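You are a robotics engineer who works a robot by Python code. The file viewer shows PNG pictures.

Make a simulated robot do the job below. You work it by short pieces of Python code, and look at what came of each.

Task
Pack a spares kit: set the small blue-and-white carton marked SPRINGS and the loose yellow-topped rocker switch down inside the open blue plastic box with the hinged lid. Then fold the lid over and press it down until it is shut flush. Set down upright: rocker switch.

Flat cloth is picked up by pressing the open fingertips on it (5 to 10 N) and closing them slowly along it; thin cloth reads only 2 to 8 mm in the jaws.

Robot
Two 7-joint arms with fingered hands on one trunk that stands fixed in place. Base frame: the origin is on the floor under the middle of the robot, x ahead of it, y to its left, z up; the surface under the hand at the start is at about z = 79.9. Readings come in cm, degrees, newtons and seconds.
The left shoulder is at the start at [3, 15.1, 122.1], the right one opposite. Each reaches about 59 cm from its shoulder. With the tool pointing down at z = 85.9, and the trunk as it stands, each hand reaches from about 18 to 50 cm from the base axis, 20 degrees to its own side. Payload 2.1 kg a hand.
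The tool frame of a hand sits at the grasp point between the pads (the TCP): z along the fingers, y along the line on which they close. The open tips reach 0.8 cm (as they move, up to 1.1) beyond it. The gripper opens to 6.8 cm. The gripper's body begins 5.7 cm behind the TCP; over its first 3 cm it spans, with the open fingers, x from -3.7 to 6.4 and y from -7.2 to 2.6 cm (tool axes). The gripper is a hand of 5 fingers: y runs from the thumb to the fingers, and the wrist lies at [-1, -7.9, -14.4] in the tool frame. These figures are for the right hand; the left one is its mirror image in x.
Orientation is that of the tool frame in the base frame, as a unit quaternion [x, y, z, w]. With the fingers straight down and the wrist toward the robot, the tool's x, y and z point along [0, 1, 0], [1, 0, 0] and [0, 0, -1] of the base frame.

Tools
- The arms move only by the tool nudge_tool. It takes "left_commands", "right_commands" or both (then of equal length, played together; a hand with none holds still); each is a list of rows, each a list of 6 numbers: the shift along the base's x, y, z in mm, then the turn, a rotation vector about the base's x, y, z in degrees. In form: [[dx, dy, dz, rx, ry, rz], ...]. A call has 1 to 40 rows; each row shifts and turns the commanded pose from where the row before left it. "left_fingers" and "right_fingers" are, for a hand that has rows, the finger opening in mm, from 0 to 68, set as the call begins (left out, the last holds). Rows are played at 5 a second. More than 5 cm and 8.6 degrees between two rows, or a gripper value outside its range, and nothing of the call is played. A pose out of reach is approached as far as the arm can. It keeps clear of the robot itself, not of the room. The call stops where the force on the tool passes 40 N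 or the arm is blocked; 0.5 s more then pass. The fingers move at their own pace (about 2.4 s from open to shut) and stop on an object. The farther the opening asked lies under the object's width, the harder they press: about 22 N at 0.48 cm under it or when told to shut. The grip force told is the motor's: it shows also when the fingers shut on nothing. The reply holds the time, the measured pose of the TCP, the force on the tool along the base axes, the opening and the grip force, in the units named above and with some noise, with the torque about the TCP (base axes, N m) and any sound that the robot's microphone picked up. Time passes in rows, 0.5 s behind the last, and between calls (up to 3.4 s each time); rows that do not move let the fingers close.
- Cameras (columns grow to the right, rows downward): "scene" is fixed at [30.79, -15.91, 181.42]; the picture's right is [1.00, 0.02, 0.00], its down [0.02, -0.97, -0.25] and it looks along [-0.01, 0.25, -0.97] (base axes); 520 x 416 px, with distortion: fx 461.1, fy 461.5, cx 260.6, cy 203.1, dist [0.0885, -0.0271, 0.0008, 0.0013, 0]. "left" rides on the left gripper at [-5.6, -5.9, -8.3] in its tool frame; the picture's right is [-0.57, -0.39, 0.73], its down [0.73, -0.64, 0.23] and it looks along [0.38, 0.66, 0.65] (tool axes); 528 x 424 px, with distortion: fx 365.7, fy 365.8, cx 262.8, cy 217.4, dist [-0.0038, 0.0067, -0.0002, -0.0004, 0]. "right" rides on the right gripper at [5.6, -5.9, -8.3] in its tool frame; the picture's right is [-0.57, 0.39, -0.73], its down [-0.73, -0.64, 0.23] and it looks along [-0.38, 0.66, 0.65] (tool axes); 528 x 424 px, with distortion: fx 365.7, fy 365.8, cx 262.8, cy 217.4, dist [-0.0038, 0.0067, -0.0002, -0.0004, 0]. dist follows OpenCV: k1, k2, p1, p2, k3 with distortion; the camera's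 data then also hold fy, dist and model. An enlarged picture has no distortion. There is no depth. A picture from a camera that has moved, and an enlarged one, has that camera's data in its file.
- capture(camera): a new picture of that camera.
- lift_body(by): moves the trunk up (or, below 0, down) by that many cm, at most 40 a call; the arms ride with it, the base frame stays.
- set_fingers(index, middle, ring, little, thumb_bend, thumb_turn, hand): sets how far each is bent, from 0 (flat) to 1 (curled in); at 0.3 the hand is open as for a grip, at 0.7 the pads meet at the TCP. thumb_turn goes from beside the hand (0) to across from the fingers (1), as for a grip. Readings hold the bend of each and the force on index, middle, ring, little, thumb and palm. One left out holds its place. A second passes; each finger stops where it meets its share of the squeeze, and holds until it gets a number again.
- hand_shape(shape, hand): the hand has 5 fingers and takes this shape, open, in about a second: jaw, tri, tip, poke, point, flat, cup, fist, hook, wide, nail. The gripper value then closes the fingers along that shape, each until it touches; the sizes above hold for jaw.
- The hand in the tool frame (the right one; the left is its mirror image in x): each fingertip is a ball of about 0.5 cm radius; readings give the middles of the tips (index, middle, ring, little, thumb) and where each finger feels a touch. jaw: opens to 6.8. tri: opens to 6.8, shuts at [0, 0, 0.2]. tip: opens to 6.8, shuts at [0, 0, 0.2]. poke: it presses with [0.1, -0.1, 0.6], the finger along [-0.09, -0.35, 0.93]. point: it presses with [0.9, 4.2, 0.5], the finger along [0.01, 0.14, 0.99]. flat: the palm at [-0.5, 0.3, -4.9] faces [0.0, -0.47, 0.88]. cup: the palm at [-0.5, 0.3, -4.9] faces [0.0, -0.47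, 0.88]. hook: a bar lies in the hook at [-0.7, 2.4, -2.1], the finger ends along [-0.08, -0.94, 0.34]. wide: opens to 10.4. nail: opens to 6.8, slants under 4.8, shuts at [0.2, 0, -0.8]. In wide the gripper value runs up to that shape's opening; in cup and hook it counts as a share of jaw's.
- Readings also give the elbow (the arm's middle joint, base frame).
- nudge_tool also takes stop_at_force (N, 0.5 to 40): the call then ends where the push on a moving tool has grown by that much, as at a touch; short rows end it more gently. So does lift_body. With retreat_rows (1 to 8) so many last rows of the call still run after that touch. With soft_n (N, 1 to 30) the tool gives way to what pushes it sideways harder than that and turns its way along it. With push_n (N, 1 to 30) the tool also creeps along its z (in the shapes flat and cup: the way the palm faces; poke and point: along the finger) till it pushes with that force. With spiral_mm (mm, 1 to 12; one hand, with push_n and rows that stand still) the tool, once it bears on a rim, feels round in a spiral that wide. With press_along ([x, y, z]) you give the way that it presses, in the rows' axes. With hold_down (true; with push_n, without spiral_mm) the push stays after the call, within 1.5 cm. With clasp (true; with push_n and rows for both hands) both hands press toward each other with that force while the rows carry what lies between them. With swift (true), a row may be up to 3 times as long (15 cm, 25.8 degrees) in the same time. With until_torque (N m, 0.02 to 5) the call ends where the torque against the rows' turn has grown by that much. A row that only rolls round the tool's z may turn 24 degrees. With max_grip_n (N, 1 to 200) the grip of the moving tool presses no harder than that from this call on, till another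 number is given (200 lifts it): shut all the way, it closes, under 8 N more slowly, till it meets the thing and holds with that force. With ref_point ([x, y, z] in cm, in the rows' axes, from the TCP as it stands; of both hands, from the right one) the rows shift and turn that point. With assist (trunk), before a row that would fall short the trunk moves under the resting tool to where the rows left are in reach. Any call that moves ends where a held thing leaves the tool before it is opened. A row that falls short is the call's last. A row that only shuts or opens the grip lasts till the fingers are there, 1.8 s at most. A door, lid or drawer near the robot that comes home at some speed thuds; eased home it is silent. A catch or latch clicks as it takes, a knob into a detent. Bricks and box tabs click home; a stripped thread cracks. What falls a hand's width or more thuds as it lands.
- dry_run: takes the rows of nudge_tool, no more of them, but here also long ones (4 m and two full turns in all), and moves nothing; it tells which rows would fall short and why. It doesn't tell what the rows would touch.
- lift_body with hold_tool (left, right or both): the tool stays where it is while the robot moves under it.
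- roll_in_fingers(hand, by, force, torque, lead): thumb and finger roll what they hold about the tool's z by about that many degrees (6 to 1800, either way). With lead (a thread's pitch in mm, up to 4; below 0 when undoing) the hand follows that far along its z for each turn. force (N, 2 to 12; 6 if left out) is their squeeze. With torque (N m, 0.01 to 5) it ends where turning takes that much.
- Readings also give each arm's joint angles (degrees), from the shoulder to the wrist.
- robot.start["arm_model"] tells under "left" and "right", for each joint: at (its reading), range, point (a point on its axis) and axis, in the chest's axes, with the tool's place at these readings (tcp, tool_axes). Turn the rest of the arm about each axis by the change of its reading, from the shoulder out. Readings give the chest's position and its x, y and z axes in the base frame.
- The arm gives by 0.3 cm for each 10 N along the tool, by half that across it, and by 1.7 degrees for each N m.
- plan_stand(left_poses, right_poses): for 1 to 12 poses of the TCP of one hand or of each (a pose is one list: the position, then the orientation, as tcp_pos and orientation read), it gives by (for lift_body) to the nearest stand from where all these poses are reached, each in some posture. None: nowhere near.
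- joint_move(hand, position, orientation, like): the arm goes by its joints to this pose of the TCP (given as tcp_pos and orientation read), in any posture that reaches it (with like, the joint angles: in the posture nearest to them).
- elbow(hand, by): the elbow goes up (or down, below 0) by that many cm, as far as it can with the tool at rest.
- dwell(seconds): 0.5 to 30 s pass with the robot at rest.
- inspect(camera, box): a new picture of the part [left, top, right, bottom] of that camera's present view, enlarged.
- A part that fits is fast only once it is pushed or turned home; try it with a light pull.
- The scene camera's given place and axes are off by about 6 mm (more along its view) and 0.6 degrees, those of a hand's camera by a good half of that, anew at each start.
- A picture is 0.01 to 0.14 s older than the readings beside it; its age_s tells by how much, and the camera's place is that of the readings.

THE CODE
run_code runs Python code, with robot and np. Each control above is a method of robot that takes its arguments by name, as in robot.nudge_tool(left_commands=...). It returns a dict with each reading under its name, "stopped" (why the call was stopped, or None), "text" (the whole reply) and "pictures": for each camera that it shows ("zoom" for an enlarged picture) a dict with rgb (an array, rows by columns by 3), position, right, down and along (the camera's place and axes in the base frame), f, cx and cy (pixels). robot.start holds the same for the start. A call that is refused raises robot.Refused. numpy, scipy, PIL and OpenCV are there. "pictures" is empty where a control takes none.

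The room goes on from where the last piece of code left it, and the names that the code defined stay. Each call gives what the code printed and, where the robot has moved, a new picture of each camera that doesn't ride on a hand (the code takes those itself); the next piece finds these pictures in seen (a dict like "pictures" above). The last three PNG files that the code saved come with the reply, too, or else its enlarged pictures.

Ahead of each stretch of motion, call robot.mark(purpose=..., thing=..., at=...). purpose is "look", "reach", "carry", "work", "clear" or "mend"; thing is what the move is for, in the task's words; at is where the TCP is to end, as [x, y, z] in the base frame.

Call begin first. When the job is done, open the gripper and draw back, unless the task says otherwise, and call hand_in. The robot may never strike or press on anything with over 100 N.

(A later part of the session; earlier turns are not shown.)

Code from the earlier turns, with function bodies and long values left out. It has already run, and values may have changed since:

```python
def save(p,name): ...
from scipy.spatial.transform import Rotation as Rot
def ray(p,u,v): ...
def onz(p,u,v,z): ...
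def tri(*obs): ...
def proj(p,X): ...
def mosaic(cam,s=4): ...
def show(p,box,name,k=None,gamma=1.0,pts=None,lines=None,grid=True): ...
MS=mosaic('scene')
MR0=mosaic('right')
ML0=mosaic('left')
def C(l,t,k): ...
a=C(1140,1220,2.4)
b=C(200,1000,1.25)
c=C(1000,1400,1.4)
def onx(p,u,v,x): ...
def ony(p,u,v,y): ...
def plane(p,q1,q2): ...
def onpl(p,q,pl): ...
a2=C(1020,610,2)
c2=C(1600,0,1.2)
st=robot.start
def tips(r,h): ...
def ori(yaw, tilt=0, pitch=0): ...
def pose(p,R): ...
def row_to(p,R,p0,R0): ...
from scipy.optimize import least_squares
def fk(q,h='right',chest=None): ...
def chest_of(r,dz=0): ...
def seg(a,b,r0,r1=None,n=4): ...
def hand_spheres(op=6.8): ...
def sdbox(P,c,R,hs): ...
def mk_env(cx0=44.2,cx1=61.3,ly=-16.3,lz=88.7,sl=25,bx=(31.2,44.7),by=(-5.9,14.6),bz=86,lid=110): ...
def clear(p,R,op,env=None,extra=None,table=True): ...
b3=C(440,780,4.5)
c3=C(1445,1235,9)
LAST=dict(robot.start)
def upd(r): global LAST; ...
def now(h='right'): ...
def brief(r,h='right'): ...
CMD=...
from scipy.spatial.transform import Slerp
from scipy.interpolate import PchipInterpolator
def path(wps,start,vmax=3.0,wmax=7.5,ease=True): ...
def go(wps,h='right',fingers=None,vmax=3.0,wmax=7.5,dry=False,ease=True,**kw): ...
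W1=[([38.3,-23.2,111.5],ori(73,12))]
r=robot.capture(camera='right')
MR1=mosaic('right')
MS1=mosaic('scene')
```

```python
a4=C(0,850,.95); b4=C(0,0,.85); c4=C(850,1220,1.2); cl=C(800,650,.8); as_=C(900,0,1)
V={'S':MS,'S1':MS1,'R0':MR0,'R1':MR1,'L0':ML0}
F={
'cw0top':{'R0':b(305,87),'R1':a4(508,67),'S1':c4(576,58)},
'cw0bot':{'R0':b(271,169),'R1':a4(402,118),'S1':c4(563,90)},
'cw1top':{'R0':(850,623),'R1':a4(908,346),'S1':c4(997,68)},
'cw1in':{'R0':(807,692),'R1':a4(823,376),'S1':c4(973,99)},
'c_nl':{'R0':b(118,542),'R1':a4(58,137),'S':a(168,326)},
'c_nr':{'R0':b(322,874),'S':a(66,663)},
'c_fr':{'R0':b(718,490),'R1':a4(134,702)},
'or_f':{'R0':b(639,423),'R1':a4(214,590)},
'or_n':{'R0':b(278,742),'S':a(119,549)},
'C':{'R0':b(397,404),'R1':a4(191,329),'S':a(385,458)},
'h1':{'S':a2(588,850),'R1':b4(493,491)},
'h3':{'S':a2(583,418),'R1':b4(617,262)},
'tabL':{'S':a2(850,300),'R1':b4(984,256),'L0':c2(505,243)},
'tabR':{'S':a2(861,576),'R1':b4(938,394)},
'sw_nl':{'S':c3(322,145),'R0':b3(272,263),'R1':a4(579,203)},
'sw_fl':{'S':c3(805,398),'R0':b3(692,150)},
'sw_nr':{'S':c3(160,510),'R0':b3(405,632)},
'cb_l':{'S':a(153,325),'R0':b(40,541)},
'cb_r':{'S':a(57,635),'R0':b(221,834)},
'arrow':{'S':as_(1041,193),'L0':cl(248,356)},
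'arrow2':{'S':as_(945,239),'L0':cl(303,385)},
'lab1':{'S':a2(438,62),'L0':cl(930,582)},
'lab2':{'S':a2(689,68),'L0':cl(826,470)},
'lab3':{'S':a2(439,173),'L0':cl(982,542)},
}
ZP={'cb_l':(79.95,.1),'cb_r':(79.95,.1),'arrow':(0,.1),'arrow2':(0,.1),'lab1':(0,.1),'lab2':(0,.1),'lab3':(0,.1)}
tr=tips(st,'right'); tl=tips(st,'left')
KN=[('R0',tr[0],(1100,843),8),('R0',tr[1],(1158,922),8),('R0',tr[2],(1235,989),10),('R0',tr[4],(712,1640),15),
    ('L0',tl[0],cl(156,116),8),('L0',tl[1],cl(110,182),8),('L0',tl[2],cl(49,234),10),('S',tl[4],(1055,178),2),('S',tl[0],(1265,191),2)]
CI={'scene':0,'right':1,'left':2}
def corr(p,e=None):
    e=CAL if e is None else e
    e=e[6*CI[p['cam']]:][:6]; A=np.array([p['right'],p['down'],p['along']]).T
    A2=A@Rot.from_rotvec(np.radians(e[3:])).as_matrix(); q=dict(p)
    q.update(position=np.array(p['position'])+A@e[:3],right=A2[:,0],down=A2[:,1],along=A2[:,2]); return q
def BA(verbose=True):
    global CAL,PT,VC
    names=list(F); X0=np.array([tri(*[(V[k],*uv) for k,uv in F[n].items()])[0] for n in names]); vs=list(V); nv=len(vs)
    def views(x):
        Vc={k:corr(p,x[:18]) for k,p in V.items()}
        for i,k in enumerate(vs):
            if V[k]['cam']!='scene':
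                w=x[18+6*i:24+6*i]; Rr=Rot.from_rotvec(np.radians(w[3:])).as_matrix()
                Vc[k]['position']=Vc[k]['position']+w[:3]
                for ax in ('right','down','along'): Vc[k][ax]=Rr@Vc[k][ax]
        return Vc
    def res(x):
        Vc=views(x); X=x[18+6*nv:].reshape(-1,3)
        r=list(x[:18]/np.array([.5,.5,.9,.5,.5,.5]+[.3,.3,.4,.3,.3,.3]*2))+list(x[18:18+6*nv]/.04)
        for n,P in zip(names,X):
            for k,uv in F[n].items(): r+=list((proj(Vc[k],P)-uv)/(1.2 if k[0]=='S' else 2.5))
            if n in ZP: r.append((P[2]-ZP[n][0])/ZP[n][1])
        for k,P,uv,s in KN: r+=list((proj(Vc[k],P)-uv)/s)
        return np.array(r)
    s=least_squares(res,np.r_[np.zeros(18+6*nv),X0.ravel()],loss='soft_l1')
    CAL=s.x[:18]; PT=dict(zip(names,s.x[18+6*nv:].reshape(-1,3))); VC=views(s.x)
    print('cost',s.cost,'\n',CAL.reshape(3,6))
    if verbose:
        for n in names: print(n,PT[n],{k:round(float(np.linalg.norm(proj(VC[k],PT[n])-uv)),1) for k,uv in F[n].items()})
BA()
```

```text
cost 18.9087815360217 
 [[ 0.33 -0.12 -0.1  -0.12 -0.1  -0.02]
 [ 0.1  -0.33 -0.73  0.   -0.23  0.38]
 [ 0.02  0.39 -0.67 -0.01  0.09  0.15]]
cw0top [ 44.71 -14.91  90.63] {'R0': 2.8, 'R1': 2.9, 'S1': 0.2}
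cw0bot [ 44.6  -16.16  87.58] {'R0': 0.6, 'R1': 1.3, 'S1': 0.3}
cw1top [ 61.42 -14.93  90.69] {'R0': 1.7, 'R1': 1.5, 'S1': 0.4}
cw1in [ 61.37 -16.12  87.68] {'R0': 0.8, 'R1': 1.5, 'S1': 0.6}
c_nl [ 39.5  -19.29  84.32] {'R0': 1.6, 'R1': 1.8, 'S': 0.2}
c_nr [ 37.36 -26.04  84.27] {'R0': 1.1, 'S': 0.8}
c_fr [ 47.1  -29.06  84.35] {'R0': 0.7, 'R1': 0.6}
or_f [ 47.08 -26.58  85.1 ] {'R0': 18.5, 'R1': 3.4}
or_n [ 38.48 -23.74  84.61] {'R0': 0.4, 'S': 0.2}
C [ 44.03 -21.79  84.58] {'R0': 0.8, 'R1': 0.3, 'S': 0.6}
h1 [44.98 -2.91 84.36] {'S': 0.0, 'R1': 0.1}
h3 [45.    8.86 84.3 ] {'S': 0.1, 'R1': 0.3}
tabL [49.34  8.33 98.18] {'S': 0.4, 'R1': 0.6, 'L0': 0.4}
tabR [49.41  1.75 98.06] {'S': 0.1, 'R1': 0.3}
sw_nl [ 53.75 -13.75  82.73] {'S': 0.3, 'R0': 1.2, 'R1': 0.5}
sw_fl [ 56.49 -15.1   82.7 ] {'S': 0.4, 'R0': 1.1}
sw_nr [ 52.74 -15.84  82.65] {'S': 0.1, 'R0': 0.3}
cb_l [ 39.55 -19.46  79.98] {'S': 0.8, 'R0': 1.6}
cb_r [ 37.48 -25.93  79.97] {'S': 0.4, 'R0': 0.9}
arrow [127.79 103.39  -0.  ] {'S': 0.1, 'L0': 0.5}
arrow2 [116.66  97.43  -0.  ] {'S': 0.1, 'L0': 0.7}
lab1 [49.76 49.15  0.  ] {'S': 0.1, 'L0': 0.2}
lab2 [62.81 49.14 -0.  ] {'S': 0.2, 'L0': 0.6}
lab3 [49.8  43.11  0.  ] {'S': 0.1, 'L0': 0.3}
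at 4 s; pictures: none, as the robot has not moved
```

```python
F.pop('or_f'); KN=[k for k in KN if not (k[0]=='R0' and k[2]==(712,1640))]
BA()
S=VC['S'];R1=VC['R1']
z=PT['h1'][2]
print('rim',[onz(S,*a2(*q),z) for q in [(76,270),(64,850),(170,180),(490,187),(572,280),(578,860),(490,946),(210,942)]])
pl=plane(S,a2(210,940),a2(490,944)); print('right rim',[onpl(R1,b4(*q),pl) for q in [(130,258),(400,493)]])
pl=plane(S,a2(78,270),a2(66,850)); print('near rim',[onpl(R1,b4(*q),pl) for q in [(105,130),(220,8)]],[onz(R1,*b4(*q),z) for q in [(105,130),(220,8)]])
print('bottom right edge',[ony(R1,*b4(*q),-5.2) for q in [(80,297),(330,500)]])
print('lid right side',[ony(R1,*b4(*q),-5.3) for q in [(540,550),(800,558),(575,595),(810,600)]])
print('foot',onz(VC['R0'],*b(668,543),79.9),onz(VC['R0'],*b(703,575),79.9),onz(R1,*a4(0,765),79.9),onz(R1,*a4(210,802),79.9))
print('chute far',onx(VC['R0'],*c(378,335),44.7),onx(VC['R0'],*c(265,357),44.6))
```

```text
cost 10.654549373035179 
 [[ 0.32 -0.14 -0.12 -0.13 -0.11 -0.01]
 [ 0.07 -0.31 -0.79  0.02 -0.16  0.39]
 [ 0.02  0.38 -0.7  -0.    0.09  0.15]]
cw0top [ 44.7  -14.91  90.62] {'R0': 2.3, 'R1': 2.3, 'S1': 0.2}
cw0bot [ 44.58 -16.16  87.58] {'R0': 0.2, 'R1': 0.8, 'S1': 0.3}
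cw1top [ 61.4  -14.94  90.72] {'R0': 1.3, 'R1': 1.1, 'S1': 0.4}
cw1in [ 61.34 -16.13  87.71] {'R0': 0.9, 'R1': 1.3, 'S1': 0.6}
c_nl [ 39.48 -19.29  84.31] {'R0': 2.1, 'R1': 2.4, 'S': 0.2}
c_nr [ 37.33 -26.04  84.27] {'R0': 1.3, 'S': 0.9}
c_fr [ 47.08 -29.07  84.36] {'R0': 0.4, 'R1': 0.3}
or_n [ 38.45 -23.74  84.6 ] {'R0': 0.2, 'S': 0.1}
C [ 44.01 -21.8   84.58] {'R0': 0.8, 'R1': 0.6, 'S': 0.6}
h1 [44.96 -2.92 84.39] {'S': 0.1, 'R1': 0.2}
h3 [44.98  8.84 84.35] {'S': 0.1, 'R1': 0.3}
tabL [49.32  8.32 98.22] {'S': 0.3, 'R1': 0.5, 'L0': 0.3}
tabR [49.39  1.74 98.1 ] {'S': 0.1, 'R1': 0.3}
sw_nl [ 53.73 -13.76  82.75] {'S': 0.4, 'R0': 1.2, 'R1': 0.3}
sw_fl [ 56.47 -15.11  82.72] {'S': 0.5, 'R0': 1.2}
sw_nr [ 52.72 -15.84  82.66] {'S': 0.1, 'R0': 0.2}
cb_l [ 39.53 -19.47  79.97] {'S': 0.8, 'R0': 1.5}
cb_r [ 37.45 -25.94  79.97] {'S': 0.4, 'R0': 0.9}
arrow [127.78 103.34  -0.  ] {'S': 0.1, 'L0': 0.5}
arrow2 [116.66  97.39  -0.  ] {'S': 0.1, 'L0': 0.7}
lab1 [49.75 49.13  0.  ] {'S': 0.1, 'L0': 0.3}
lab2 [62.79 49.12 -0.  ] {'S': 0.2, 'L0': 0.6}
lab3 [49.79 43.09  0.  ] {'S': 0.1, 'L0': 0.3}
rim [array([31.13, 12.71, 84.39]), array([31.14, -3.23, 84.39]), array([33.67, 15.35, 84.39]), array([42.5 , 15.34, 84.39]), array([44.73, 12.72, 84.39]), array([44.69, -3.19, 84.39]), array([42.35, -5.49, 84.39]), array([35.02, -5.55, 84.39])]
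right rim [array([33.24, -5.53, 84.55]), array([42.31, -5.45, 84.49])]
near rim [array([31.19, -2.38, 83.52]), array([31.19,  3.21, 83.88])] [array([31.12, -3.01, 84.39]), array([31.14,  2.75, 84.39])]
bottom right edge [array([33.51, -5.2 , 80.86]), array([41.96, -5.2 , 81.05])]
lid right side [array([45.89, -5.3 , 87.12]), array([48.45, -5.3 , 95.77]), array([48.06, -5.3 , 86.6 ]), array([50.24, -5.3 , 94.9 ])]
foot [ 47.18 -31.32  79.9 ] [ 47.17 -32.62  79.9 ] [ 47.35 -31.14  79.9 ] [ 52.75 -31.12  79.9 ]
chute far [ 44.7  -34.49  98.26] [ 44.6  -35.57  95.37]
at 4 s; pictures: none, as the robot has not moved
```

```python
def intool(p,s,uv,x,h='right'):
    R=Rot.from_quat(s[h+'_orientation']); o,d=ray(p,*uv); o=R.inv().apply(o-np.array(s[h+'_tcp_pos'])); d=R.inv().apply(d); return o+d*(x-o[0])/d[0]
for nm,uv,x in [('thumb IP',(812,1525),.65),('thumb tip',(705,1640),0),('thumb MCP',(1165,1470),0),('idx DIP',(1131,800),1.0),('idx PIP',(1243,778),1.3),('idx tip',(1100,843),.4),('idx MCP',(1560,780),1.0)]:
    print(nm,intool(VC['R0'],st,uv,x))
# outline of hand from scene view 1
def intoolz(p,s,uv,z,h='right'):
    R=Rot.from_quat(s[h+'_orientation']); o,d=ray(p,*uv); o=R.inv().apply(o-np.array(s[h+'_tcp_pos'])); d=R.inv().apply(d); return o+d*(z-o[2])/d[2]
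def overlay(p,s,op,box,name,h='right',k=None,gamma=.8):
    S_,N=hand_spheres(op); S_=S_.copy()
    if h=='left': S_[:,0]*=-1
    P=np.array(s[h+'_tcp_pos'])+Rot.from_quat(s[h+'_orientation']).apply(S_[:,:3]); L=[]
    for X,r_ in zip(P,S_[:,3]):
        dd=(X-p['position'])@p['along']
        if dd<3: continue
        c_=proj(p,X); rr=p['f']*r_/dd; L.append([c_+rr*np.array([np.cos(t),np.sin(t)]) for t in np.linspace(0,2*np.pi,24)])
    show(p,box,name,k=k,gamma=gamma,lines=L)
overlay(VC['S'],st,6.8,(880,980,1430,1420),'a.png'); overlay(VC['S'],st,6.8,(900,0,1350,240),'b.png',h='left'); overlay(VC['R0'],st,6.8,(600,650,2112,1696),'c.png')
```

```text
thumb IP [ 0.65 -3.54 -1.16]
thumb tip [ 0.   -4.05  0.25]
thumb MCP [ 0.   -2.7  -3.13]
idx DIP [ 1.    3.4  -0.81]
idx PIP [ 1.3   2.54 -2.61]
idx tip [0.4  3.88 0.27]
idx MCP [ 1.    1.66 -5.29]
a.png origin 880 980 scale 1.818
b.png origin 900 0 scale 2.222
c.png origin 600 650 scale 0.661
at 4 s; pictures: a.png, b.png, c.png
```

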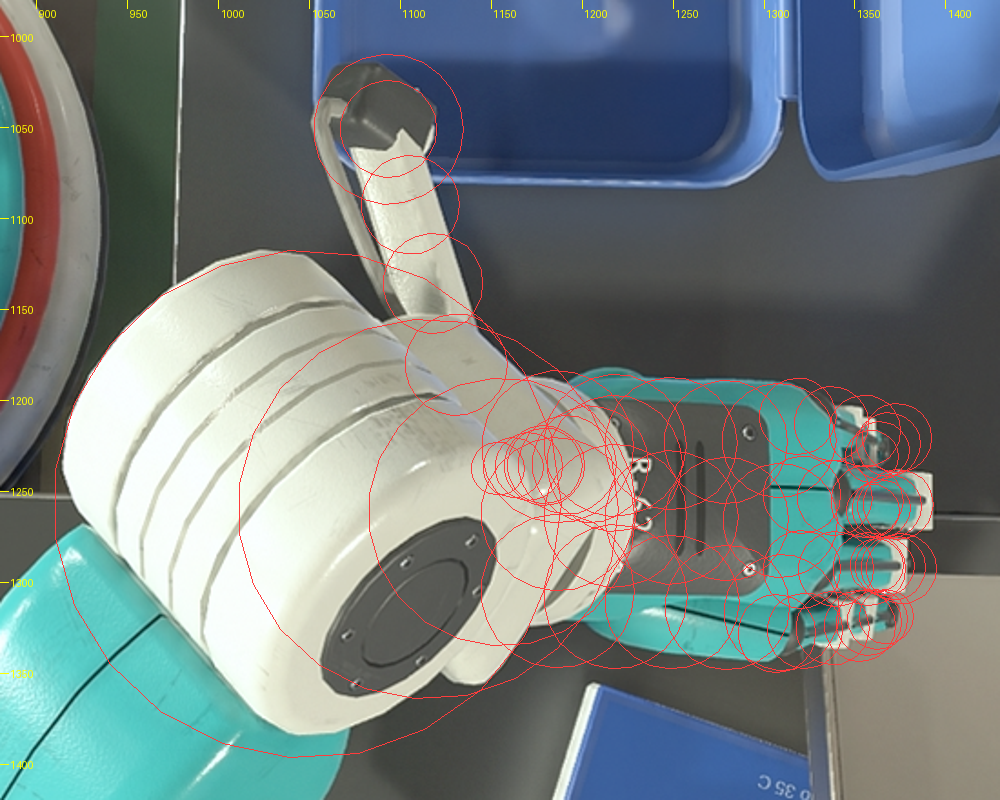

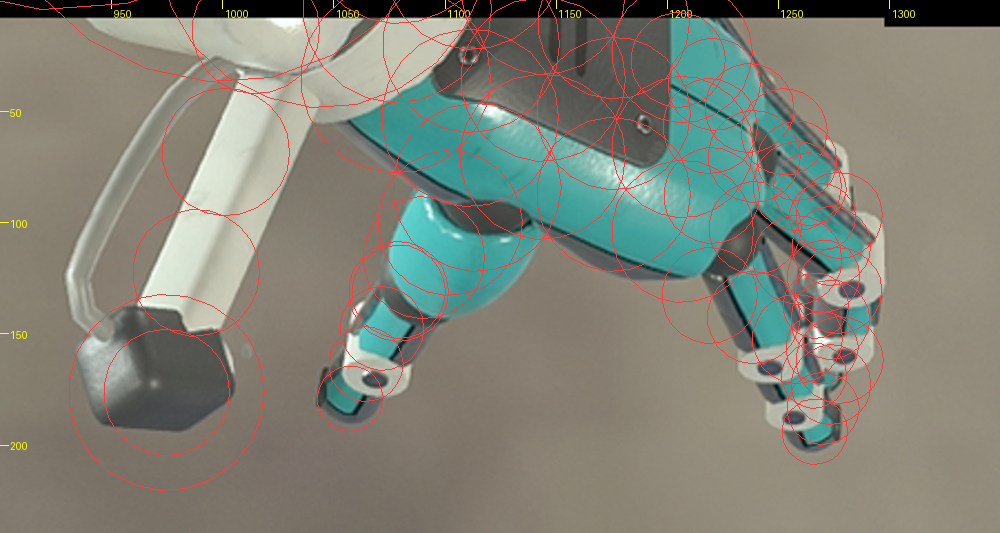

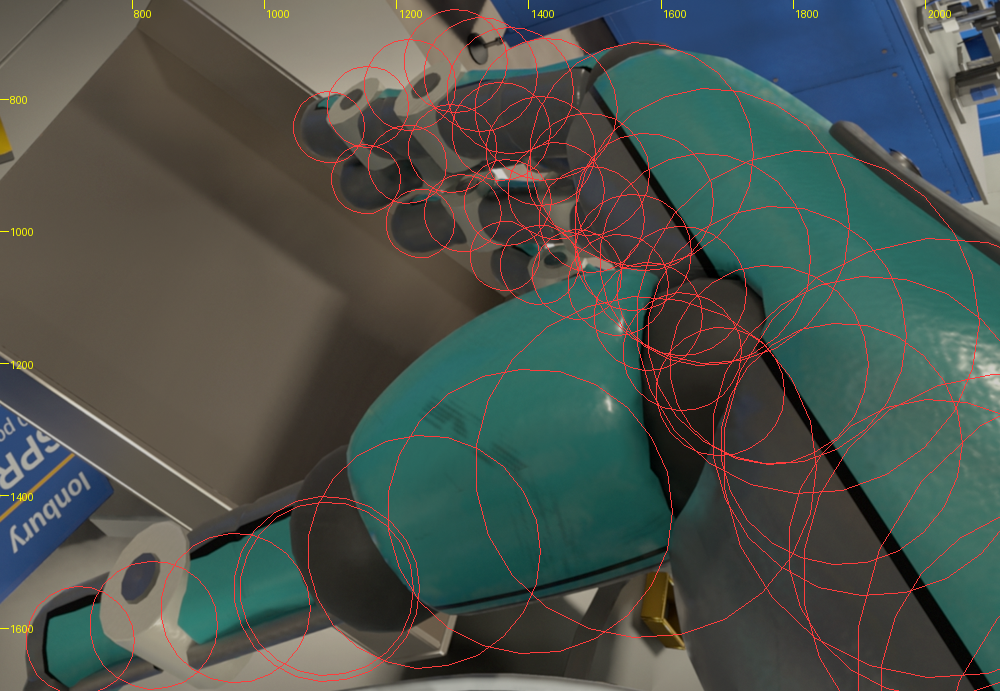

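```python
def hand_spheres(op=6.8):
    h=op/2+0.5; S=[];N=[]
    def add(n,l): S.extend(l);N.extend([n]*len(l))
    tz=0.3 if op<7 else 0.2-(op-7)*0.35
    for nm,x,xk,z,zk,py in (('idx',.4,.9,0,-5.0,1.3),('mid',-.7,-.5,0.05,-4.8,2.3),('ring',-1.8,-1.9,-.3,-4.9,1.9),('lit',-2.8,-3.1,-1.3,-5.2,1.0)):
        pip=[(x+xk)/2,h*.35+py,-2.5+z*.6]
        add(nm,seg([x,h,tz+z],pip,.52,.68)+seg(pip,[xk,1.5 if nm!='lit' else 1.0,zk],.68,.7))
    add('thumb',seg([0,-h,tz-.1],[0,-h*.35-1.35,-3.1],.52,.75)+seg([0,-h*.35-1.35,-3.1],[0,-1.8,-5.5],.8,1.25))
    for x in (-2.7,-1,.5):
        add('palm',seg([x,.9,-5.4],[x*.75-.25,-3.2,-8.3],1.05,1.25,5))
    add('flange',[[-1,-4.4,-9.7,2.3],[-1,-5.8,-11.6,3.1]]); add('wrist',[[-1,-7.9,-14.4,4.1]])
    add('cam',[[5.9,-6.5,-8.9,1.3]]+seg([5.9,-6.5,-8.9],[1.5,-5.3,-11],.8))
    return np.array(S),N
ENV=mk_env(cx0=44.55,cx1=61.6,ly=-16.15,lz=87.55,sl=21.8,bx=(31.1,44.8),by=(-5.5,15.3),bz=84.4,lid=107.5)
SW=np.array([54.6,-15.47,82.0])
res=[]
for yaw in (-40,-33,-26,-18,-10,0,10,20,35,50,64):
  for t in range(-60,71,5):
    for pi in range(-10,56,5):
        R=ori(yaw,t,pi); w=SW+R.apply([-1,-7.9,-14.4]); d=np.linalg.norm(w-[3.5,-15.1,95])
        if d>44: continue
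        cl_=clear(SW,R,4.5); res.append((cl_[0][1][0],yaw,t,pi,round(d,1),cl_[:3]))
res.sort(key=lambda x:-x[0])
for x in res[:45]: print(x)
```

```text
(1.2, 20, 50, 5, np.float64(39.7), [('table', (1.2, 'idx')), ('chute', (1.5, 'lit')), ('cw0', (1.5, 'flange'))])
(1.1, 20, 45, 0, np.float64(40.9), [('bfar', (1.1, 'cam')), ('bright', (1.1, 'cam')), ('lid', (1.1, 'wrist'))])
(0.9, 10, 45, 15, np.float64(39.1), [('chute', (0.9, 'lit')), ('table', (0.9, 'thumb')), ('cw0', (1.1, 'flange'))])
(0.9, 20, 40, 0, np.float64(41.1), [('chute', (0.9, 'lit')), ('table', (1.1, 'idx')), ('cw0', (1.3, 'flange'))])
(0.9, 20, 45, 5, np.float64(39.9), [('cw0', (0.9, 'flange')), ('chute', (1.2, 'lit')), ('table', (1.3, 'idx'))])
(0.9, 35, 55, -5, np.float64(39.5), [('table', (0.9, 'idx')), ('cw0', (1.4, 'flange')), ('lid', (2.1, 'wrist'))])
(0.8, 20, 50, 10, np.float64(38.8), [('cw0', (0.8, 'flange')), ('table', (1.1, 'thumb')), ('chute', (1.5, 'lit'))])
(0.8, 35, 45, -10, np.float64(41.2), [('table', (0.8, 'idx')), ('cw0', (1.5, 'flange')), ('lid', (1.6, 'wrist'))])
(0.8, 35, 50, -10, np.float64(40.8), [('table', (0.8, 'idx')), ('lid', (1.1, 'wrist')), ('cw0', (1.8, 'flange'))])
(0.8, 35, 50, -5, np.float64(39.8), [('cw0', (0.8, 'flange')), ('table', (0.9, 'idx')), ('chute', (2.0, 'lit'))])
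(0.8, 35, 55, -10, np.float64(40.5), [('lid', (0.8, 'wrist')), ('table', (0.8, 'idx')), ('bright', (2.0, 'cam'))])
(0.7, 10, 50, 15, np.float64(39.2), [('table', (0.7, 'cam')), ('bfar', (1.2, 'cam')), ('bright', (1.2, 'cam'))])
(0.7, 20, 55, 5, np.float64(39.7), [('table', (0.7, 'cam')), ('lid', (1.3, 'wrist')), ('bfar', (1.6, 'cam'))])
(0.7, 35, 30, -10, np.float64(42.9), [('table', (0.7, 'idx')), ('chute', (0.8, 'palm')), ('cw0', (1.8, 'flange'))])
(0.7, 35, 35, -10, np.float64(42.3), [('table', (0.7, 'idx')), ('chute', (1.1, 'lit')), ('cw0', (1.5, 'flange'))])
(0.7, 35, 40, -10, np.float64(41.7), [('table', (0.7, 'idx')), ('cw0', (1.4, 'flange')), ('chute', (1.5, 'lit'))])
(0.7, 50, 30, -10, np.float64(42.4), [('chute', (0.7, 'thumb')), ('table', (0.7, 'idx')), ('cw0', (1.0, 'wrist'))])
(0.6, -40, -55, 30, np.float64(36.7), [('table', (0.6, 'lit')), ('chute', (1.1, 'palm')), ('cw0', (1.1, 'flange'))])
(0.6, -40, -55, 35, np.float64(37.1), [('table', (0.6, 'thumb')), ('chute', (1.3, 'palm')), ('bright', (1.5, 'wrist'))])
(0.6, -40, -50, 30, np.float64(36.8), [('table', (0.6, 'thumb')), ('chute', (0.8, 'palm')), ('cw0', (0.8, 'flange'))])
(0.6, -33, -55, 35, np.float64(36.6), [('table', (0.6, 'thumb')), ('chute', (1.3, 'flange')), ('cw0', (1.3, 'flange'))])
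(0.6, -26, -55, 35, np.float64(36.3), [('table', (0.6, 'thumb')), ('chute', (0.8, 'flange')), ('cw0', (0.8, 'flange'))])
(0.6, -18, -55, 35, np.float64(36.4), [('table', (0.6, 'thumb')), ('chute', (0.8, 'cam')), ('cw0', (0.8, 'cam'))])
(0.6, 10, 40, 10, np.float64(40.1), [('chute', (0.6, 'lit')), ('bfar', (0.8, 'cam')), ('bright', (0.8, 'cam'))])
(0.6, 10, 45, 10, np.float64(40.1), [('bfar', (0.6, 'cam')), ('bright', (0.6, 'cam')), ('chute', (1.0, 'lit'))])
(0.6, 10, 45, 20, np.float64(38.3), [('cw0', (0.6, 'flange')), ('table', (0.8, 'thumb')), ('chute', (0.9, 'lit'))])
(0.6, 10, 50, 10, np.float64(40.2), [('bfar', (0.6, 'cam')), ('bright', (0.6, 'cam')), ('lid', (0.7, 'wrist'))])
(0.6, 20, 35, -5, np.float64(42.5), [('chute', (0.6, 'lit')), ('table', (0.9, 'idx')), ('lid', (1.0, 'cam'))])
(0.6, 20, 40, -5, np.float64(42.2), [('lid', (0.6, 'wrist')), ('table', (0.9, 'idx')), ('chute', (1.0, 'lit'))])
(0.6, 35, 30, -5, np.float64(41.9), [('chute', (0.6, 'palm')), ('cw0', (0.8, 'flange')), ('table', (0.9, 'idx'))])
(0.5, -40, -50, 35, np.float64(37.2), [('table', (0.5, 'thumb')), ('chute', (1.0, 'palm')), ('lid', (1.2, 'cam'))])
(0.5, -40, -45, 30, np.float64(37.0), [('chute', (0.5, 'palm')), ('table', (0.5, 'thumb')), ('cw0', (0.7, 'flange'))])
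(0.5, -33, -55, 30, np.float64(36.3), [('chute', (0.5, 'flange')), ('cw0', (0.5, 'flange')), ('table', (0.6, 'lit'))])
(0.5, -33, -55, 40, np.float64(37.0), [('table', (0.5, 'thumb')), ('chute', (1.5, 'palm')), ('lid', (1.8, 'cam'))])
(0.5, -33, -50, 35, np.float64(36.6), [('table', (0.5, 'thumb')), ('chute', (1.0, 'palm')), ('cw0', (1.0, 'flange'))])
(0.5, -26, -55, 40, np.float64(36.5), [('table', (0.5, 'thumb')), ('chute', (1.6, 'flange')), ('cw0', (1.6, 'flange'))])
(0.5, -26, -50, 35, np.float64(36.3), [('chute', (0.5, 'flange')), ('cw0', (0.5, 'flange')), ('table', (0.5, 'thumb'))])
(0.5, -18, -55, 40, np.float64(36.4), [('table', (0.5, 'thumb')), ('chute', (1.3, 'flange')), ('cw0', (1.3, 'flange'))])
(0.5, -10, -55, 40, np.float64(36.7), [('table', (0.5, 'thumb')), ('chute', (0.7, 'cam')), ('cw0', (0.7, 'cam'))])
(0.5, 0, 40, 25, np.float64(38.5), [('chute', (0.5, 'lit')), ('table', (0.6, 'thumb')), ('bfar', (0.7, 'cam'))])
(0.5, 20, 35, 0, np.float64(41.3), [('chute', (0.5, 'lit')), ('cw0', (1.0, 'flange')), ('table', (1.1, 'idx'))])
(0.5, 20, 50, 0, np.float64(40.8), [('lid', (0.5, 'wrist')), ('bfar', (0.9, 'cam')), ('bright', (0.9, 'cam'))])
(0.5, 35, 55, 0, np.float64(38.6), [('cw0', (0.5, 'flange')), ('table', (1.1, 'cam')), ('chute', (1.7, 'flange'))])
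(0.5, 35, 60, -10, np.float64(40.2), [('lid', (0.5, 'wrist')), ('table', (0.6, 'cam')), ('bright', (2.0, 'cam'))])
(0.5, 50, 60, -10, np.float64(38.2), [('cw0', (0.5, 'flange')), ('table', (0.6, 'cam')), ('chute', (1.4, 'flange'))])
at 4 s; pictures: none, as the robot has not moved
```

```python
res=[]
for yaw in (45,50,55,60,64,70):
  best=[]
  for t in range(10,66,5):
    for pi in range(-35,6,5):
        R=ori(yaw,t,pi); p=SW+[0,0,.2]; w=p+R.apply([-1,-7.9,-14.4]); d=np.linalg.norm(w-[3.5,-15.1,97])
        if d>43: continue
        cl_=clear(p,R,4.2,table=False); camz=(p+R.apply([5.9,-6.5,-8.9]))[2]-1.3-79.9
        best.append((min(cl_[0][1][0],camz),yaw,t,pi,float(round(d,1)),float(round(camz,1)),cl_[:3]))
  best.sort(key=lambda x:-x[0])
  for x in best[:12]: print(x)
  print()
```

```text
42.6, 6.0, [('chute', (1.5, 'thumb')), ('cw0', (1.7, 'flange')), ('lid', (3.2, 'wrist'))])
(1.3, 45, 40, -20, 42.8, 5.3, [('lid', (1.3, 'wrist')), ('chute', (2.0, 'lit')), ('cw0', (2.4, 'flange'))])
(1.3, 45, 40, -15, 41.8, 5.1, [('cw0', (1.3, 'flange')), ('chute', (1.8, 'thumb')), ('lid', (2.7, 'wrist'))])
(1.3, 45, 50, -15, 40.6, 3.1, [('cw0', (1.3, 'flange')), ('lid', (1.9, 'wrist')), ('chute', (2.3, 'lit'))])
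(1.2, 45, 45, -15, 41.2, 4.1, [('cw0', (1.2, 'flange')), ('chute', (2.1, 'lit')), ('lid', (2.2, 'wrist'))])
(np.float64(1.0299819412413598), 45, 60, -15, 39.9, 1.0, [('lid', (1.4, 'flange')), ('cw0', (2.1, 'flange')), ('chute', (2.7, 'lit'))])
(0.9, 45, 30, -10, 42.5, 6.6, [('chute', (0.9, 'thumb')), ('cw0', (1.4, 'flange')), ('cw1', (4.0, 'lit'))])
(0.9, 45, 45, -20, 42.2, 4.3, [('lid', (0.9, 'wrist')), ('chute', (2.2, 'lit')), ('cw0', (2.3, 'flange'))])
(np.float64(0.8372011959936572), 45, 60, -10, 39.0, 0.8, [('cw0', (1.2, 'flange')), ('chute', (2.3, 'flange')), ('lid', (2.5, 'flange'))])
(0.8, 45, 35, -10, 41.7, 5.7, [('cw0', (0.8, 'flange')), ('chute', (1.2, 'thumb')), ('cw1', (4.2, 'lit'))])
(0.6, 45, 50, -20, 41.6, 3.3, [('lid', (0.6, 'wrist')), ('chute', (2.4, 'lit')), ('cw0', (2.4, 'flange'))])

(1.8, 50, 40, -20, 42.3, 5.3, [('cw0', (1.8, 'flange')), ('chute', (1.9, 'thumb')), ('lid', (2.2, 'wrist'))])
(1.6, 50, 45, -20, 41.6, 4.3, [('cw0', (1.6, 'flange')), ('lid', (1.8, 'wrist')), ('chute', (2.2, 'thumb'))])
(1.6, 50, 50, -20, 41.0, 3.3, [('cw0', (1.6, 'flange')), ('lid', (1.6, 'wrist')), ('chute', (2.5, 'thumb'))])
(1.4, 50, 55, -20, 40.5, 2.2, [('lid', (1.4, 'wrist')), ('cw0', (1.8, 'flange')), ('chute', (2.7, 'lit'))])
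(1.3, 50, 35, -15, 42.3, 6.0, [('chute', (1.3, 'thumb')), ('cw0', (1.3, 'flange')), ('lid', (4.0, 'wrist'))])
(np.float64(1.1836477459775239), 50, 60, -20, 40.1, 1.2, [('lid', (1.3, 'wrist')), ('cw0', (2.2, 'flange')), ('chute', (2.9, 'lit'))])
(np.float64(1.0299819412413598), 50, 60, -15, 39.2, 1.0, [('cw0', (1.3, 'flange')), ('lid', (2.4, 'flange')), ('chute', (2.5, 'flange'))])
(0.8, 50, 40, -15, 41.5, 5.1, [('cw0', (0.8, 'flange')), ('chute', (1.6, 'thumb')), ('lid', (3.5, 'wrist'))])
(0.8, 50, 55, -15, 39.6, 2.1, [('cw0', (0.8, 'flange')), ('chute', (2.3, 'flange')), ('lid', (2.7, 'flange'))])
(0.7, 50, 30, -10, 42.4, 6.6, [('chute', (0.7, 'thumb')), ('cw0', (1.2, 'flange')), ('cw1', (4.1, 'lit'))])
(0.5, 50, 35, -10, 41.5, 5.7, [('cw0', (0.5, 'flange')), ('chute', (1.0, 'thumb')), ('cw1', (4.3, 'lit'))])
(0.5, 50, 45, -15, 40.7, 4.1, [('cw0', (0.5, 'flange')), ('chute', (1.9, 'thumb')), ('lid', (3.2, 'wrist'))])

(1.7, 55, 40, -25, 42.7, 5.5, [('lid', (1.7, 'wrist')), ('chute', (1.9, 'thumb')), ('cw0', (2.3, 'flange'))])
(1.4, 55, 35, -20, 42.8, 6.3, [('chute', (1.4, 'thumb')), ('cw0', (1.8, 'flange')), ('lid', (3.4, 'wrist'))])
(1.4, 55, 45, -25, 41.9, 4.5, [('lid', (1.4, 'wrist')), ('cw0', (2.0, 'flange')), ('chute', (2.2, 'thumb'))])
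(1.3, 55, 40, -20, 41.9, 5.3, [('cw0', (1.3, 'flange')), ('chute', (1.7, 'thumb')), ('lid', (3.0, 'wrist'))])
(1.2, 55, 50, -25, 41.3, 3.4, [('lid', (1.2, 'wrist')), ('cw0', (1.9, 'flange')), ('chute', (2.5, 'thumb'))])
(np.float64(1.1836477459775239), 55, 60, -20, 39.4, 1.2, [('cw0', (1.4, 'flange')), ('lid', (2.2, 'flange')), ('chute', (2.6, 'flange'))])
(1.1, 55, 55, -25, 40.7, 2.4, [('lid', (1.1, 'wrist')), ('cw0', (2.0, 'flange')), ('chute', (2.8, 'thumb'))])
(1.1, 55, 60, -25, 40.2, 1.3, [('lid', (1.1, 'wrist')), ('cw0', (2.4, 'flange')), ('chute', (3.0, 'lit'))])
(1.0, 55, 35, -15, 42.1, 6.0, [('cw0', (1.0, 'flange')), ('chute', (1.1, 'thumb')), ('cw1', (4.5, 'lit'))])
(1.0, 55, 55, -20, 39.8, 2.2, [('cw0', (1.0, 'flange')), ('chute', (2.4, 'flange')), ('lid', (2.4, 'wrist'))])
(0.9, 55, 45, -20, 41.1, 4.3, [('cw0', (0.9, 'flange')), ('chute', (2.0, 'thumb')), ('lid', (2.8, 'wrist'))])
(0.8, 55, 50, -20, 40.4, 3.3, [('cw0', (0.8, 'flange')), ('chute', (2.3, 'thumb')), ('lid', (2.6, 'wrist'))])

(1.7, 60, 40, -25, 42.3, 5.5, [('cw0', (1.7, 'flange')), ('chute', (1.8, 'thumb')), ('lid', (2.5, 'wrist'))])
(1.3, 60, 45, -25, 41.4, 4.5, [('cw0', (1.3, 'flange')), ('chute', (2.1, 'thumb')), ('lid', (2.3, 'wrist'))])
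(np.float64(1.2970291206421791), 60, 60, -25, 39.5, 1.3, [('cw0', (1.6, 'flange')), ('lid', (2.0, 'flange')), ('chute', (2.8, 'flange'))])
(1.2, 60, 35, -20, 42.5, 6.3, [('chute', (1.2, 'thumb')), ('cw0', (1.5, 'flange')), ('lid', (4.2, 'wrist'))])
(1.2, 60, 55, -25, 40.0, 2.4, [('cw0', (1.2, 'flange')), ('lid', (2.2, 'wrist')), ('chute', (2.6, 'flange'))])
(1.1, 60, 50, -25, 40.7, 3.4, [('cw0', (1.1, 'flange')), ('lid', (2.2, 'wrist')), ('chute', (2.4, 'thumb'))])
(0.9, 60, 45, -30, 42.3, 4.6, [('lid', (0.9, 'wrist')), ('chute', (2.3, 'thumb')), ('cw0', (2.3, 'flange'))])
(0.8, 60, 35, -15, 42.0, 6.0, [('cw0', (0.8, 'flange')), ('chute', (0.9, 'thumb')), ('cw1', (4.7, 'lit'))])
(0.8, 60, 40, -20, 41.6, 5.3, [('cw0', (0.8, 'flange')), ('chute', (1.5, 'thumb')), ('lid', (3.9, 'wrist'))])
(0.8, 60, 50, -30, 41.5, 3.5, [('lid', (0.8, 'wrist')), ('cw0', (2.2, 'flange')), ('chute', (2.6, 'thumb'))])
(0.8, 60, 55, -30, 40.9, 2.5, [('lid', (0.8, 'wrist')), ('cw0', (2.3, 'flange')), ('chute', (2.9, 'thumb'))])
(0.8, 60, 60, -30, 40.4, 1.4, [('lid', (0.8, 'wrist')), ('cw0', (2.6, 'flange')), ('chute', (3.2, 'thumb'))])

(1.8, 64, 40, -30, 42.7, 5.6, [('lid', (1.8, 'wrist')), ('chute', (1.9, 'thumb')), ('cw0', (2.2, 'flange'))])
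(1.7, 64, 45, -30, 41.8, 4.6, [('lid', (1.7, 'wrist')), ('cw0', (1.8, 'flange')), ('chute', (2.1, 'thumb'))])
(1.6, 64, 50, -30, 41.0, 3.5, [('cw0', (1.6, 'flange')), ('lid', (1.6, 'wrist')), ('chute', (2.4, 'thumb'))])
(1.6, 64, 55, -30, 40.3, 2.5, [('cw0', (1.6, 'flange')), ('lid', (1.7, 'wrist')), ('chute', (2.7, 'thumb'))])
(1.4, 64, 35, -25, 43.0, 6.5, [('chute', (1.4, 'thumb')), ('cw0', (2.0, 'flange')), ('lid', (3.4, 'wrist'))])
(np.float64(1.3692631645125743), 64, 60, -30, 39.8, 1.4, [('lid', (1.6, 'flange')), ('cw0', (1.9, 'flange')), ('chute', (3.0, 'flange'))])
(1.3, 64, 40, -25, 42.0, 5.5, [('cw0', (1.3, 'flange')), ('chute', (1.6, 'thumb')), ('lid', (3.2, 'wrist'))])
(1.0, 64, 35, -20, 42.4, 6.3, [('chute', (1.0, 'thumb')), ('cw0', (1.2, 'cam')), ('cw1', (4.8, 'lit'))])
(0.9, 64, 60, -25, 39.0, 1.3, [('cw0', (0.9, 'flange')), ('chute', (2.1, 'flange')), ('lid', (2.7, 'flange'))])
(0.7, 64, 45, -25, 41.1, 4.5, [('cw0', (0.7, 'flange')), ('chute', (1.9, 'thumb')), ('lid', (3.1, 'wrist'))])
(0.5, 64, 50, -25, 40.3, 3.4, [('cw0', (0.5, 'flange')), ('chute', (2.1, 'flange')), ('lid', (3.0, 'wrist'))])
(0.5, 64, 55, -25, 39.6, 2.4, [('cw0', (0.5, 'flange')), ('chute', (2.1, 'flange')), ('lid', (3.0, 'flange'))])

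(1.6, 70, 55, -35, 40.4, 2.5, [('lid', (1.6, 'wrist')), ('cw0', (1.7, 'flange')), ('chute', (2.8, 'thumb'))])
(1.5, 70, 40, -30, 42.2, 5.6, [('cw0', (1.5, 'flange')), ('chute', (1.7, 'thumb')), ('lid', (2.8, 'wrist'))])
(1.5, 70, 50, -35, 41.1, 3.6, [('lid', (1.5, 'wrist')), ('cw0', (1.7, 'flange')), ('chute', (2.5, 'thumb'))])
(1.4, 70, 40, -35, 42.9, 5.6, [('lid', (1.4, 'wrist')), ('chute', (2.0, 'thumb')), ('cw0', (2.4, 'flange'))])
(1.4, 70, 45, -35, 41.9, 4.6, [('lid', (1.4, 'wrist')), ('cw0', (2.0, 'flange')), ('chute', (2.2, 'thumb'))])
(np.float64(1.3998001328987328), 70, 60, -35, 39.8, 1.4, [('lid', (1.6, 'flange')), ('cw0', (1.9, 'flange')), ('chute', (3.0, 'thumb'))])
(1.1, 70, 35, -25, 42.7, 6.5, [('chute', (1.1, 'thumb')), ('cw0', (1.2, 'cam')), ('lid', (4.3, 'wrist'))])
(0.9, 70, 45, -30, 41.2, 4.6, [('cw0', (0.9, 'flange')), ('chute', (2.0, 'thumb')), ('lid', (2.8, 'wrist'))])
(0.9, 70, 60, -30, 39.0, 1.4, [('cw0', (0.9, 'flange')), ('chute', (2.1, 'flange')), ('lid', (2.7, 'flange'))])
(0.7, 70, 40, -25, 41.6, 5.5, [('cw0', (0.7, 'flange')), ('chute', (1.4, 'thumb')), ('lid', (4.2, 'wrist'))])
(0.6, 70, 50, -30, 40.4, 3.5, [('cw0', (0.6, 'flange')), ('chute', (2.2, 'thumb')), ('lid', (2.8, 'wrist'))])
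(0.6, 70, 55, -30, 39.6, 2.5, [('cw0', (0.6, 'flange')), ('chute', (2.2, 'flange')), ('lid', (2.9, 'flange'))])
at 4 s; pictures: none, as the robot has not moved
```

```python
p,R=now()
print([ (dz,clear(p+[0,0,dz],R,9,table=False)[0]) for dz in range(-10,-26,-2)])
robot.mark(purpose='reach',thing='carton marked SPRINGS',at=[41.8,-23.8,83.0])
r=upd(robot.lift_body(by=-22)); print(r['text'])
ST2=dict(LAST)
r=robot.capture(camera='right'); save(r['pictures']['right'],'a.png')
```

```text
[(-10, ('cw0', (9.0, 'ring'))), (-12, ('cw0', (7.4, 'ring'))), (-14, ('cw0', (5.9, 'ring'))), (-16, ('cw0', (4.7, 'ring'))), (-18, ('cw0', (3.6, 'lit'))), (-20, ('cw0', (3.1, 'lit'))), (-22, ('cw0', (3.0, 'lit'))), (-24, ('chute', (3.1, 'lit')))]
clock: 7.6
left_tcp_pos: [34.69, 23.87, 98.83]
left_orientation: [0.706, 0.708, -0.001, -0.001]
left_wrist_force: [-0.2, 0.1, 0.3]
left_torque: [0.01, -0.01, 0.0]
left_opening: 6.79
left_finger_force: 0.0
left_shape: jaw
left_bend: [0.3, 0.3, 0.3, 0.3, 0.3, 0.97]
left_finger forces: [0.1, 0.0, 0.0, 0.0, 0.0, 0.1]
left_fingertips: [[-0.41, 3.79, 0.16], [0.73, 3.93, 0.39], [1.83, 3.83, -0.03], [2.81, 3.7, -1.19], [0.03, -3.94, 0.09]]
left_joint angles: [75.3, 59.3, -19.0, 114.9, 70.7, -113.2, 33.9]
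left_elbow: [16.96, 33.46, 97.39]
right_tcp_pos: [37.34, -23.17, 88.11]
right_orientation: [0.148, 0.984, -0.014, 0.103]
right_wrist_force: [0.8, 0.1, 1.7]
right_torque: [0.0, 0.0, 0.02]
right_opening: 8.92
right_finger_force: 0.1
right_shape: wide
right_bend: [0.2, 0.21, 0.19, 0.09, 0.0, 1.0]
right_finger forces: [0.0, 0.0, 0.0, 0.0, 0.0, 0.0]
right_fingertips: [[0.36, 4.96, -0.48], [-0.68, 4.99, -0.35], [-1.77, 5.01, -0.54], [-2.82, 4.71, -2.03], [0.05, -4.99, -0.46]]
right_joint angles: [53.6, 61.8, -21.5, 97.9, 95.0, -86.3, -52.5]
right_elbow: [14.68, -33.76, 93.79]
trunk travel left (down, up): [-24.1, 66.3]
chest position: [3.63, 0.05, 99.97]
chest axes: [[0.9892, 0.0, -0.1463], [0.0, 1.0, 0.0001], [0.1463, -0.0001, 0.9892]]
at 8 s; pictures: scene, a.png
```

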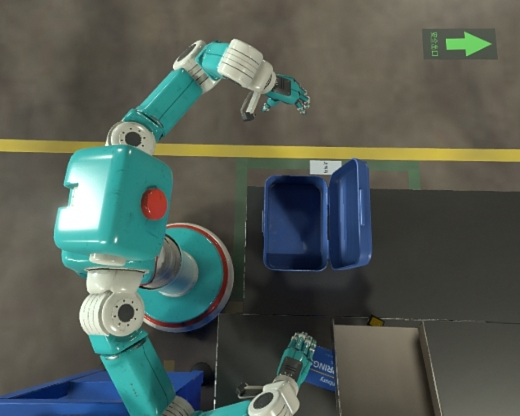

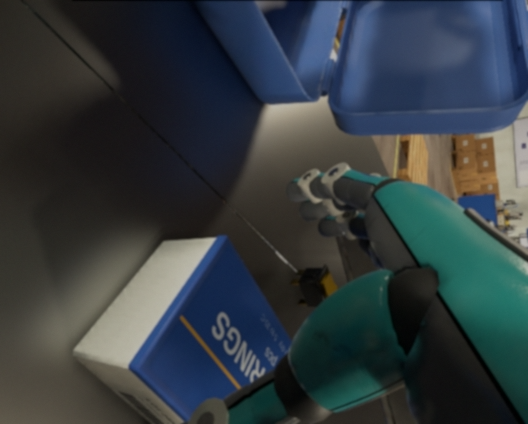

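```python
MR2=mosaic('right'); MS2=mosaic('scene')
show(MR2,(250,880,1250,1696),'a.png',k=1,gamma=.6); show(MR2,(1130,1020,1390,1250),'b.png',k=4,gamma=.45); show(MR2,(760,0,2112,600),'c.png',k=.8,gamma=.6)
```

```text
a.png origin 250 880 scale 1
b.png origin 1130 1020 scale 4
c.png origin 760 0 scale 0.8
at 8 s; pictures: a.png, b.png, c.png
```

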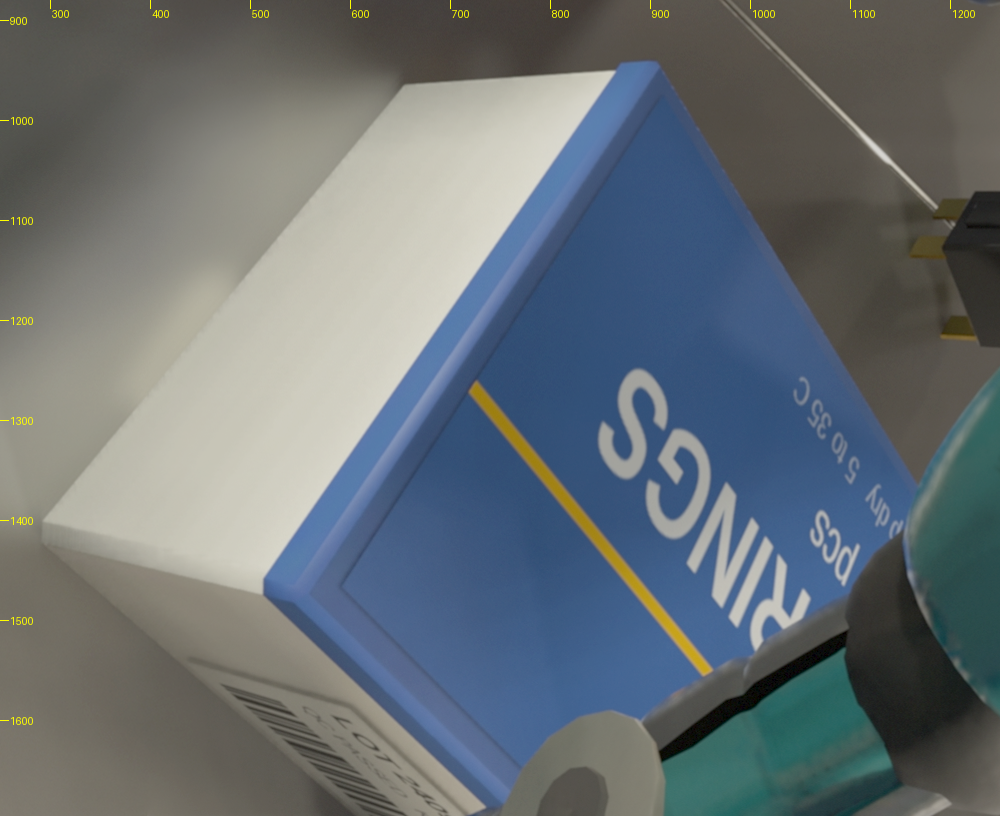

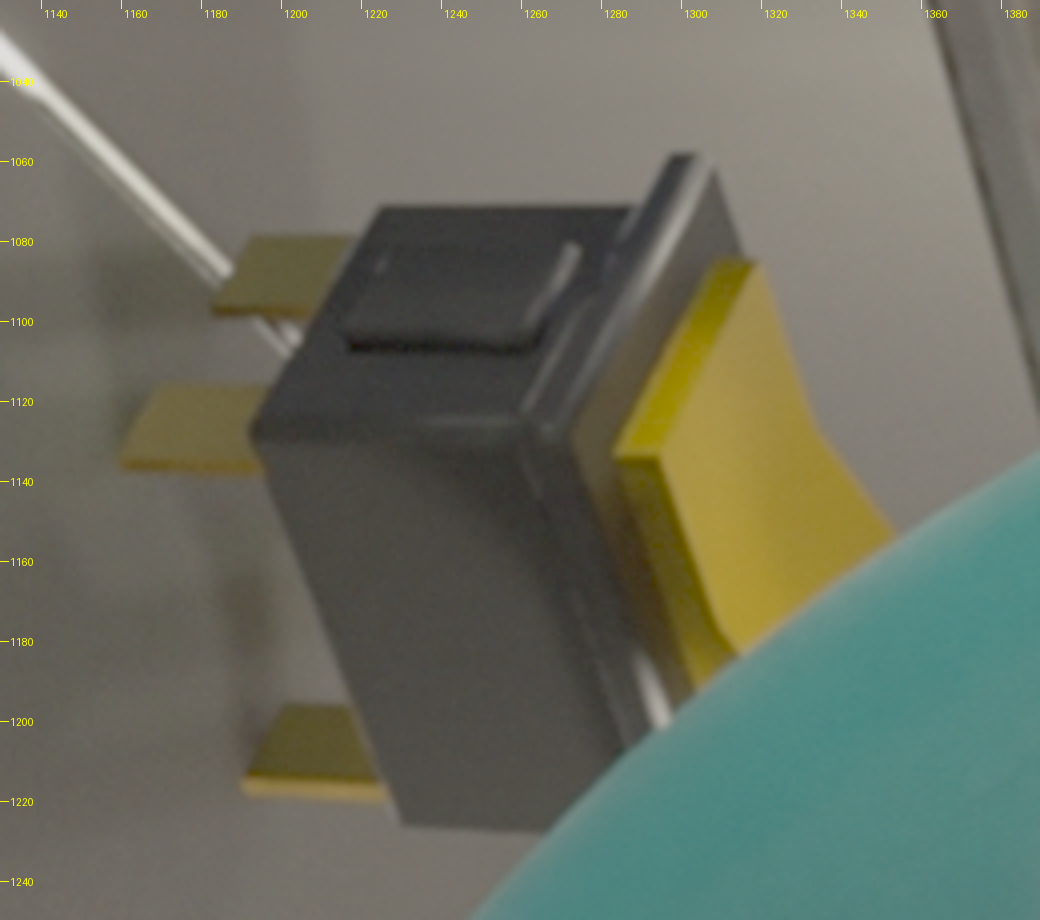

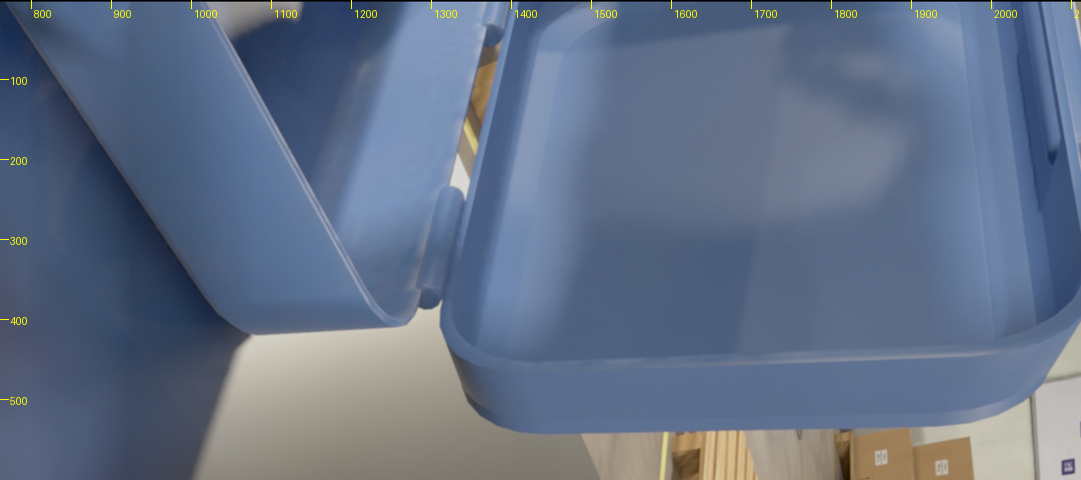

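```python
a5=C(250,880,1); b5=C(1130,1020,4); c5=C(760,0,.8)
V['R2']=MR2
F['or_n']['R2']=a5(472,386); F['C']['R2']=a5(802,390); F['h1']['R2']=c5(429,298); F['h3']['R2']=c5(492,35)
F['cb_l']['R2']=a5(404,84); F['cb_r']['R2']=a5(40,530)
F['sw_nl']['R2']=b5(708,150); F['sw_nr']['R2']=b5(562,440)
F['y_nl']={'R2':b5(758,260),'R0':b3(368,295),'S':c3(367,232)}
F['y_nr']={'R2':b5(657,458),'R0':b3(466,554),'S':c3(243,490)}
F['foot_nr']={'R2':b5(118,466),'R0':b3(232,668)}; ZP['foot_nr']=(79.92,.1)
BA()
R2=VC['R2']
print('blue band lower',[onz(R2,*a5(*q),84.05) for q in [(618,62),(262,585),(490,808)]])
print('top',[onz(R2,*a5(*q),84.55) for q in [(662,58),(303,594),(530,810),(918,484)]])
pl=(PT['sw_nr']+np.array([.44,.9,0])*.15,np.array([.44,.9,0]))
print('sw side',[onpl(R2,b5(*q),pl) for q in [(248,436),(400,824),(515,445),(240,790)]])
for nm,uv,x in [('thumb IP',(826,1682),.65),('thumb MCP',(1230,1560),0)]: print(nm,intool(R2,ST2,uv,x))
show(MR2,(1100,620,1700,1100),'a.png',k=1.5,gamma=.6)
```

```text
cost 14.664915824726084 
 [[ 0.33 -0.11 -0.22 -0.13 -0.1  -0.05]
 [ 0.07 -0.33 -0.76 -0.   -0.14  0.34]
 [ 0.02  0.38 -0.68 -0.01  0.08  0.13]]
cw0top [ 44.74 -14.95  90.58] {'R0': 2.4, 'R1': 2.7, 'S1': 0.2}
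cw0bot [ 44.62 -16.21  87.53] {'R0': 0.2, 'R1': 1.1, 'S1': 0.4}
cw1top [ 61.47 -14.97  90.67] {'R0': 1.4, 'R1': 1.3, 'S1': 0.4}
cw1in [ 61.41 -16.16  87.66] {'R0': 1.0, 'R1': 1.4, 'S1': 0.6}
c_nl [ 39.52 -19.34  84.27] {'R0': 2.1, 'R1': 2.1, 'S': 0.2}
c_nr [ 37.37 -26.11  84.22] {'R0': 1.4, 'S': 1.0}
c_fr [ 47.12 -29.12  84.34] {'R0': 0.6, 'R1': 0.5}
or_n [ 38.5  -23.82  84.43] {'R0': 1.5, 'S': 0.2, 'R2': 0.5}
C [ 44.06 -21.83  84.48] {'R0': 0.8, 'R1': 1.3, 'S': 0.8, 'R2': 1.3}
h1 [45.02 -2.91 84.23] {'S': 0.3, 'R1': 1.4, 'R2': 0.5}
h3 [45.03  8.87 84.19] {'S': 0.2, 'R1': 1.0, 'R2': 0.5}
tabL [49.36  8.32 98.16] {'S': 0.3, 'R1': 0.5, 'L0': 0.4}
tabR [49.43  1.73 98.04] {'S': 0.0, 'R1': 0.1}
sw_nl [ 53.78 -13.79  82.69] {'S': 0.4, 'R0': 1.0, 'R1': 0.4, 'R2': 0.9}
sw_fl [ 56.53 -15.15  82.66] {'S': 0.4, 'R0': 1.0}
sw_nr [ 52.76 -15.88  82.68] {'S': 0.2, 'R0': 0.9, 'R2': 0.4}
cb_l [ 39.55 -19.51  79.96] {'S': 0.7, 'R0': 1.7, 'R2': 0.6}
cb_r [ 37.52 -26.04  79.98] {'S': 1.4, 'R0': 2.3, 'R2': 2.2}
arrow [127.8  103.42  -0.  ] {'S': 0.1, 'L0': 0.7}
arrow2 [116.67  97.46  -0.  ] {'S': 0.1, 'L0': 0.8}
lab1 [49.76 49.13  0.  ] {'S': 0.1, 'L0': 0.2}
lab2 [62.81 49.12 -0.  ] {'S': 0.2, 'L0': 0.7}
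lab3 [49.8  43.09 -0.  ] {'S': 0.1, 'L0': 0.4}
y_nl [ 53.97 -14.29  82.97] {'R2': 0.9, 'R0': 1.0, 'S': 0.3}
y_nr [ 53.2  -15.77  82.99] {'R2': 0.6, 'R0': 0.5, 'S': 0.4}
foot_nr [ 53.24 -15.86  79.89] {'R2': 0.7, 'R0': 1.0}
blue band lower [array([ 39.26, -19.57,  84.05]), array([ 37.3 , -26.11,  84.05]), array([ 41.09, -27.33,  84.05])]
top [array([ 39.44, -19.44,  84.55]), array([ 37.35, -26.1 ,  84.55]), array([ 41.11, -27.24,  84.55]), array([ 47.41, -22.01,  84.55])]
sw side [array([ 52.96, -15.81,  80.8 ]), array([ 55.35, -16.98,  80.8 ]), array([ 52.98, -15.82,  82.32]), array([ 55.19, -16.9 ,  79.89])]
thumb IP [ 0.65 -4.28 -2.06]
thumb MCP [ 0.   -3.1  -3.85]
a.png origin 1100 620 scale 1.5
at 8 s; pictures: a.png
```

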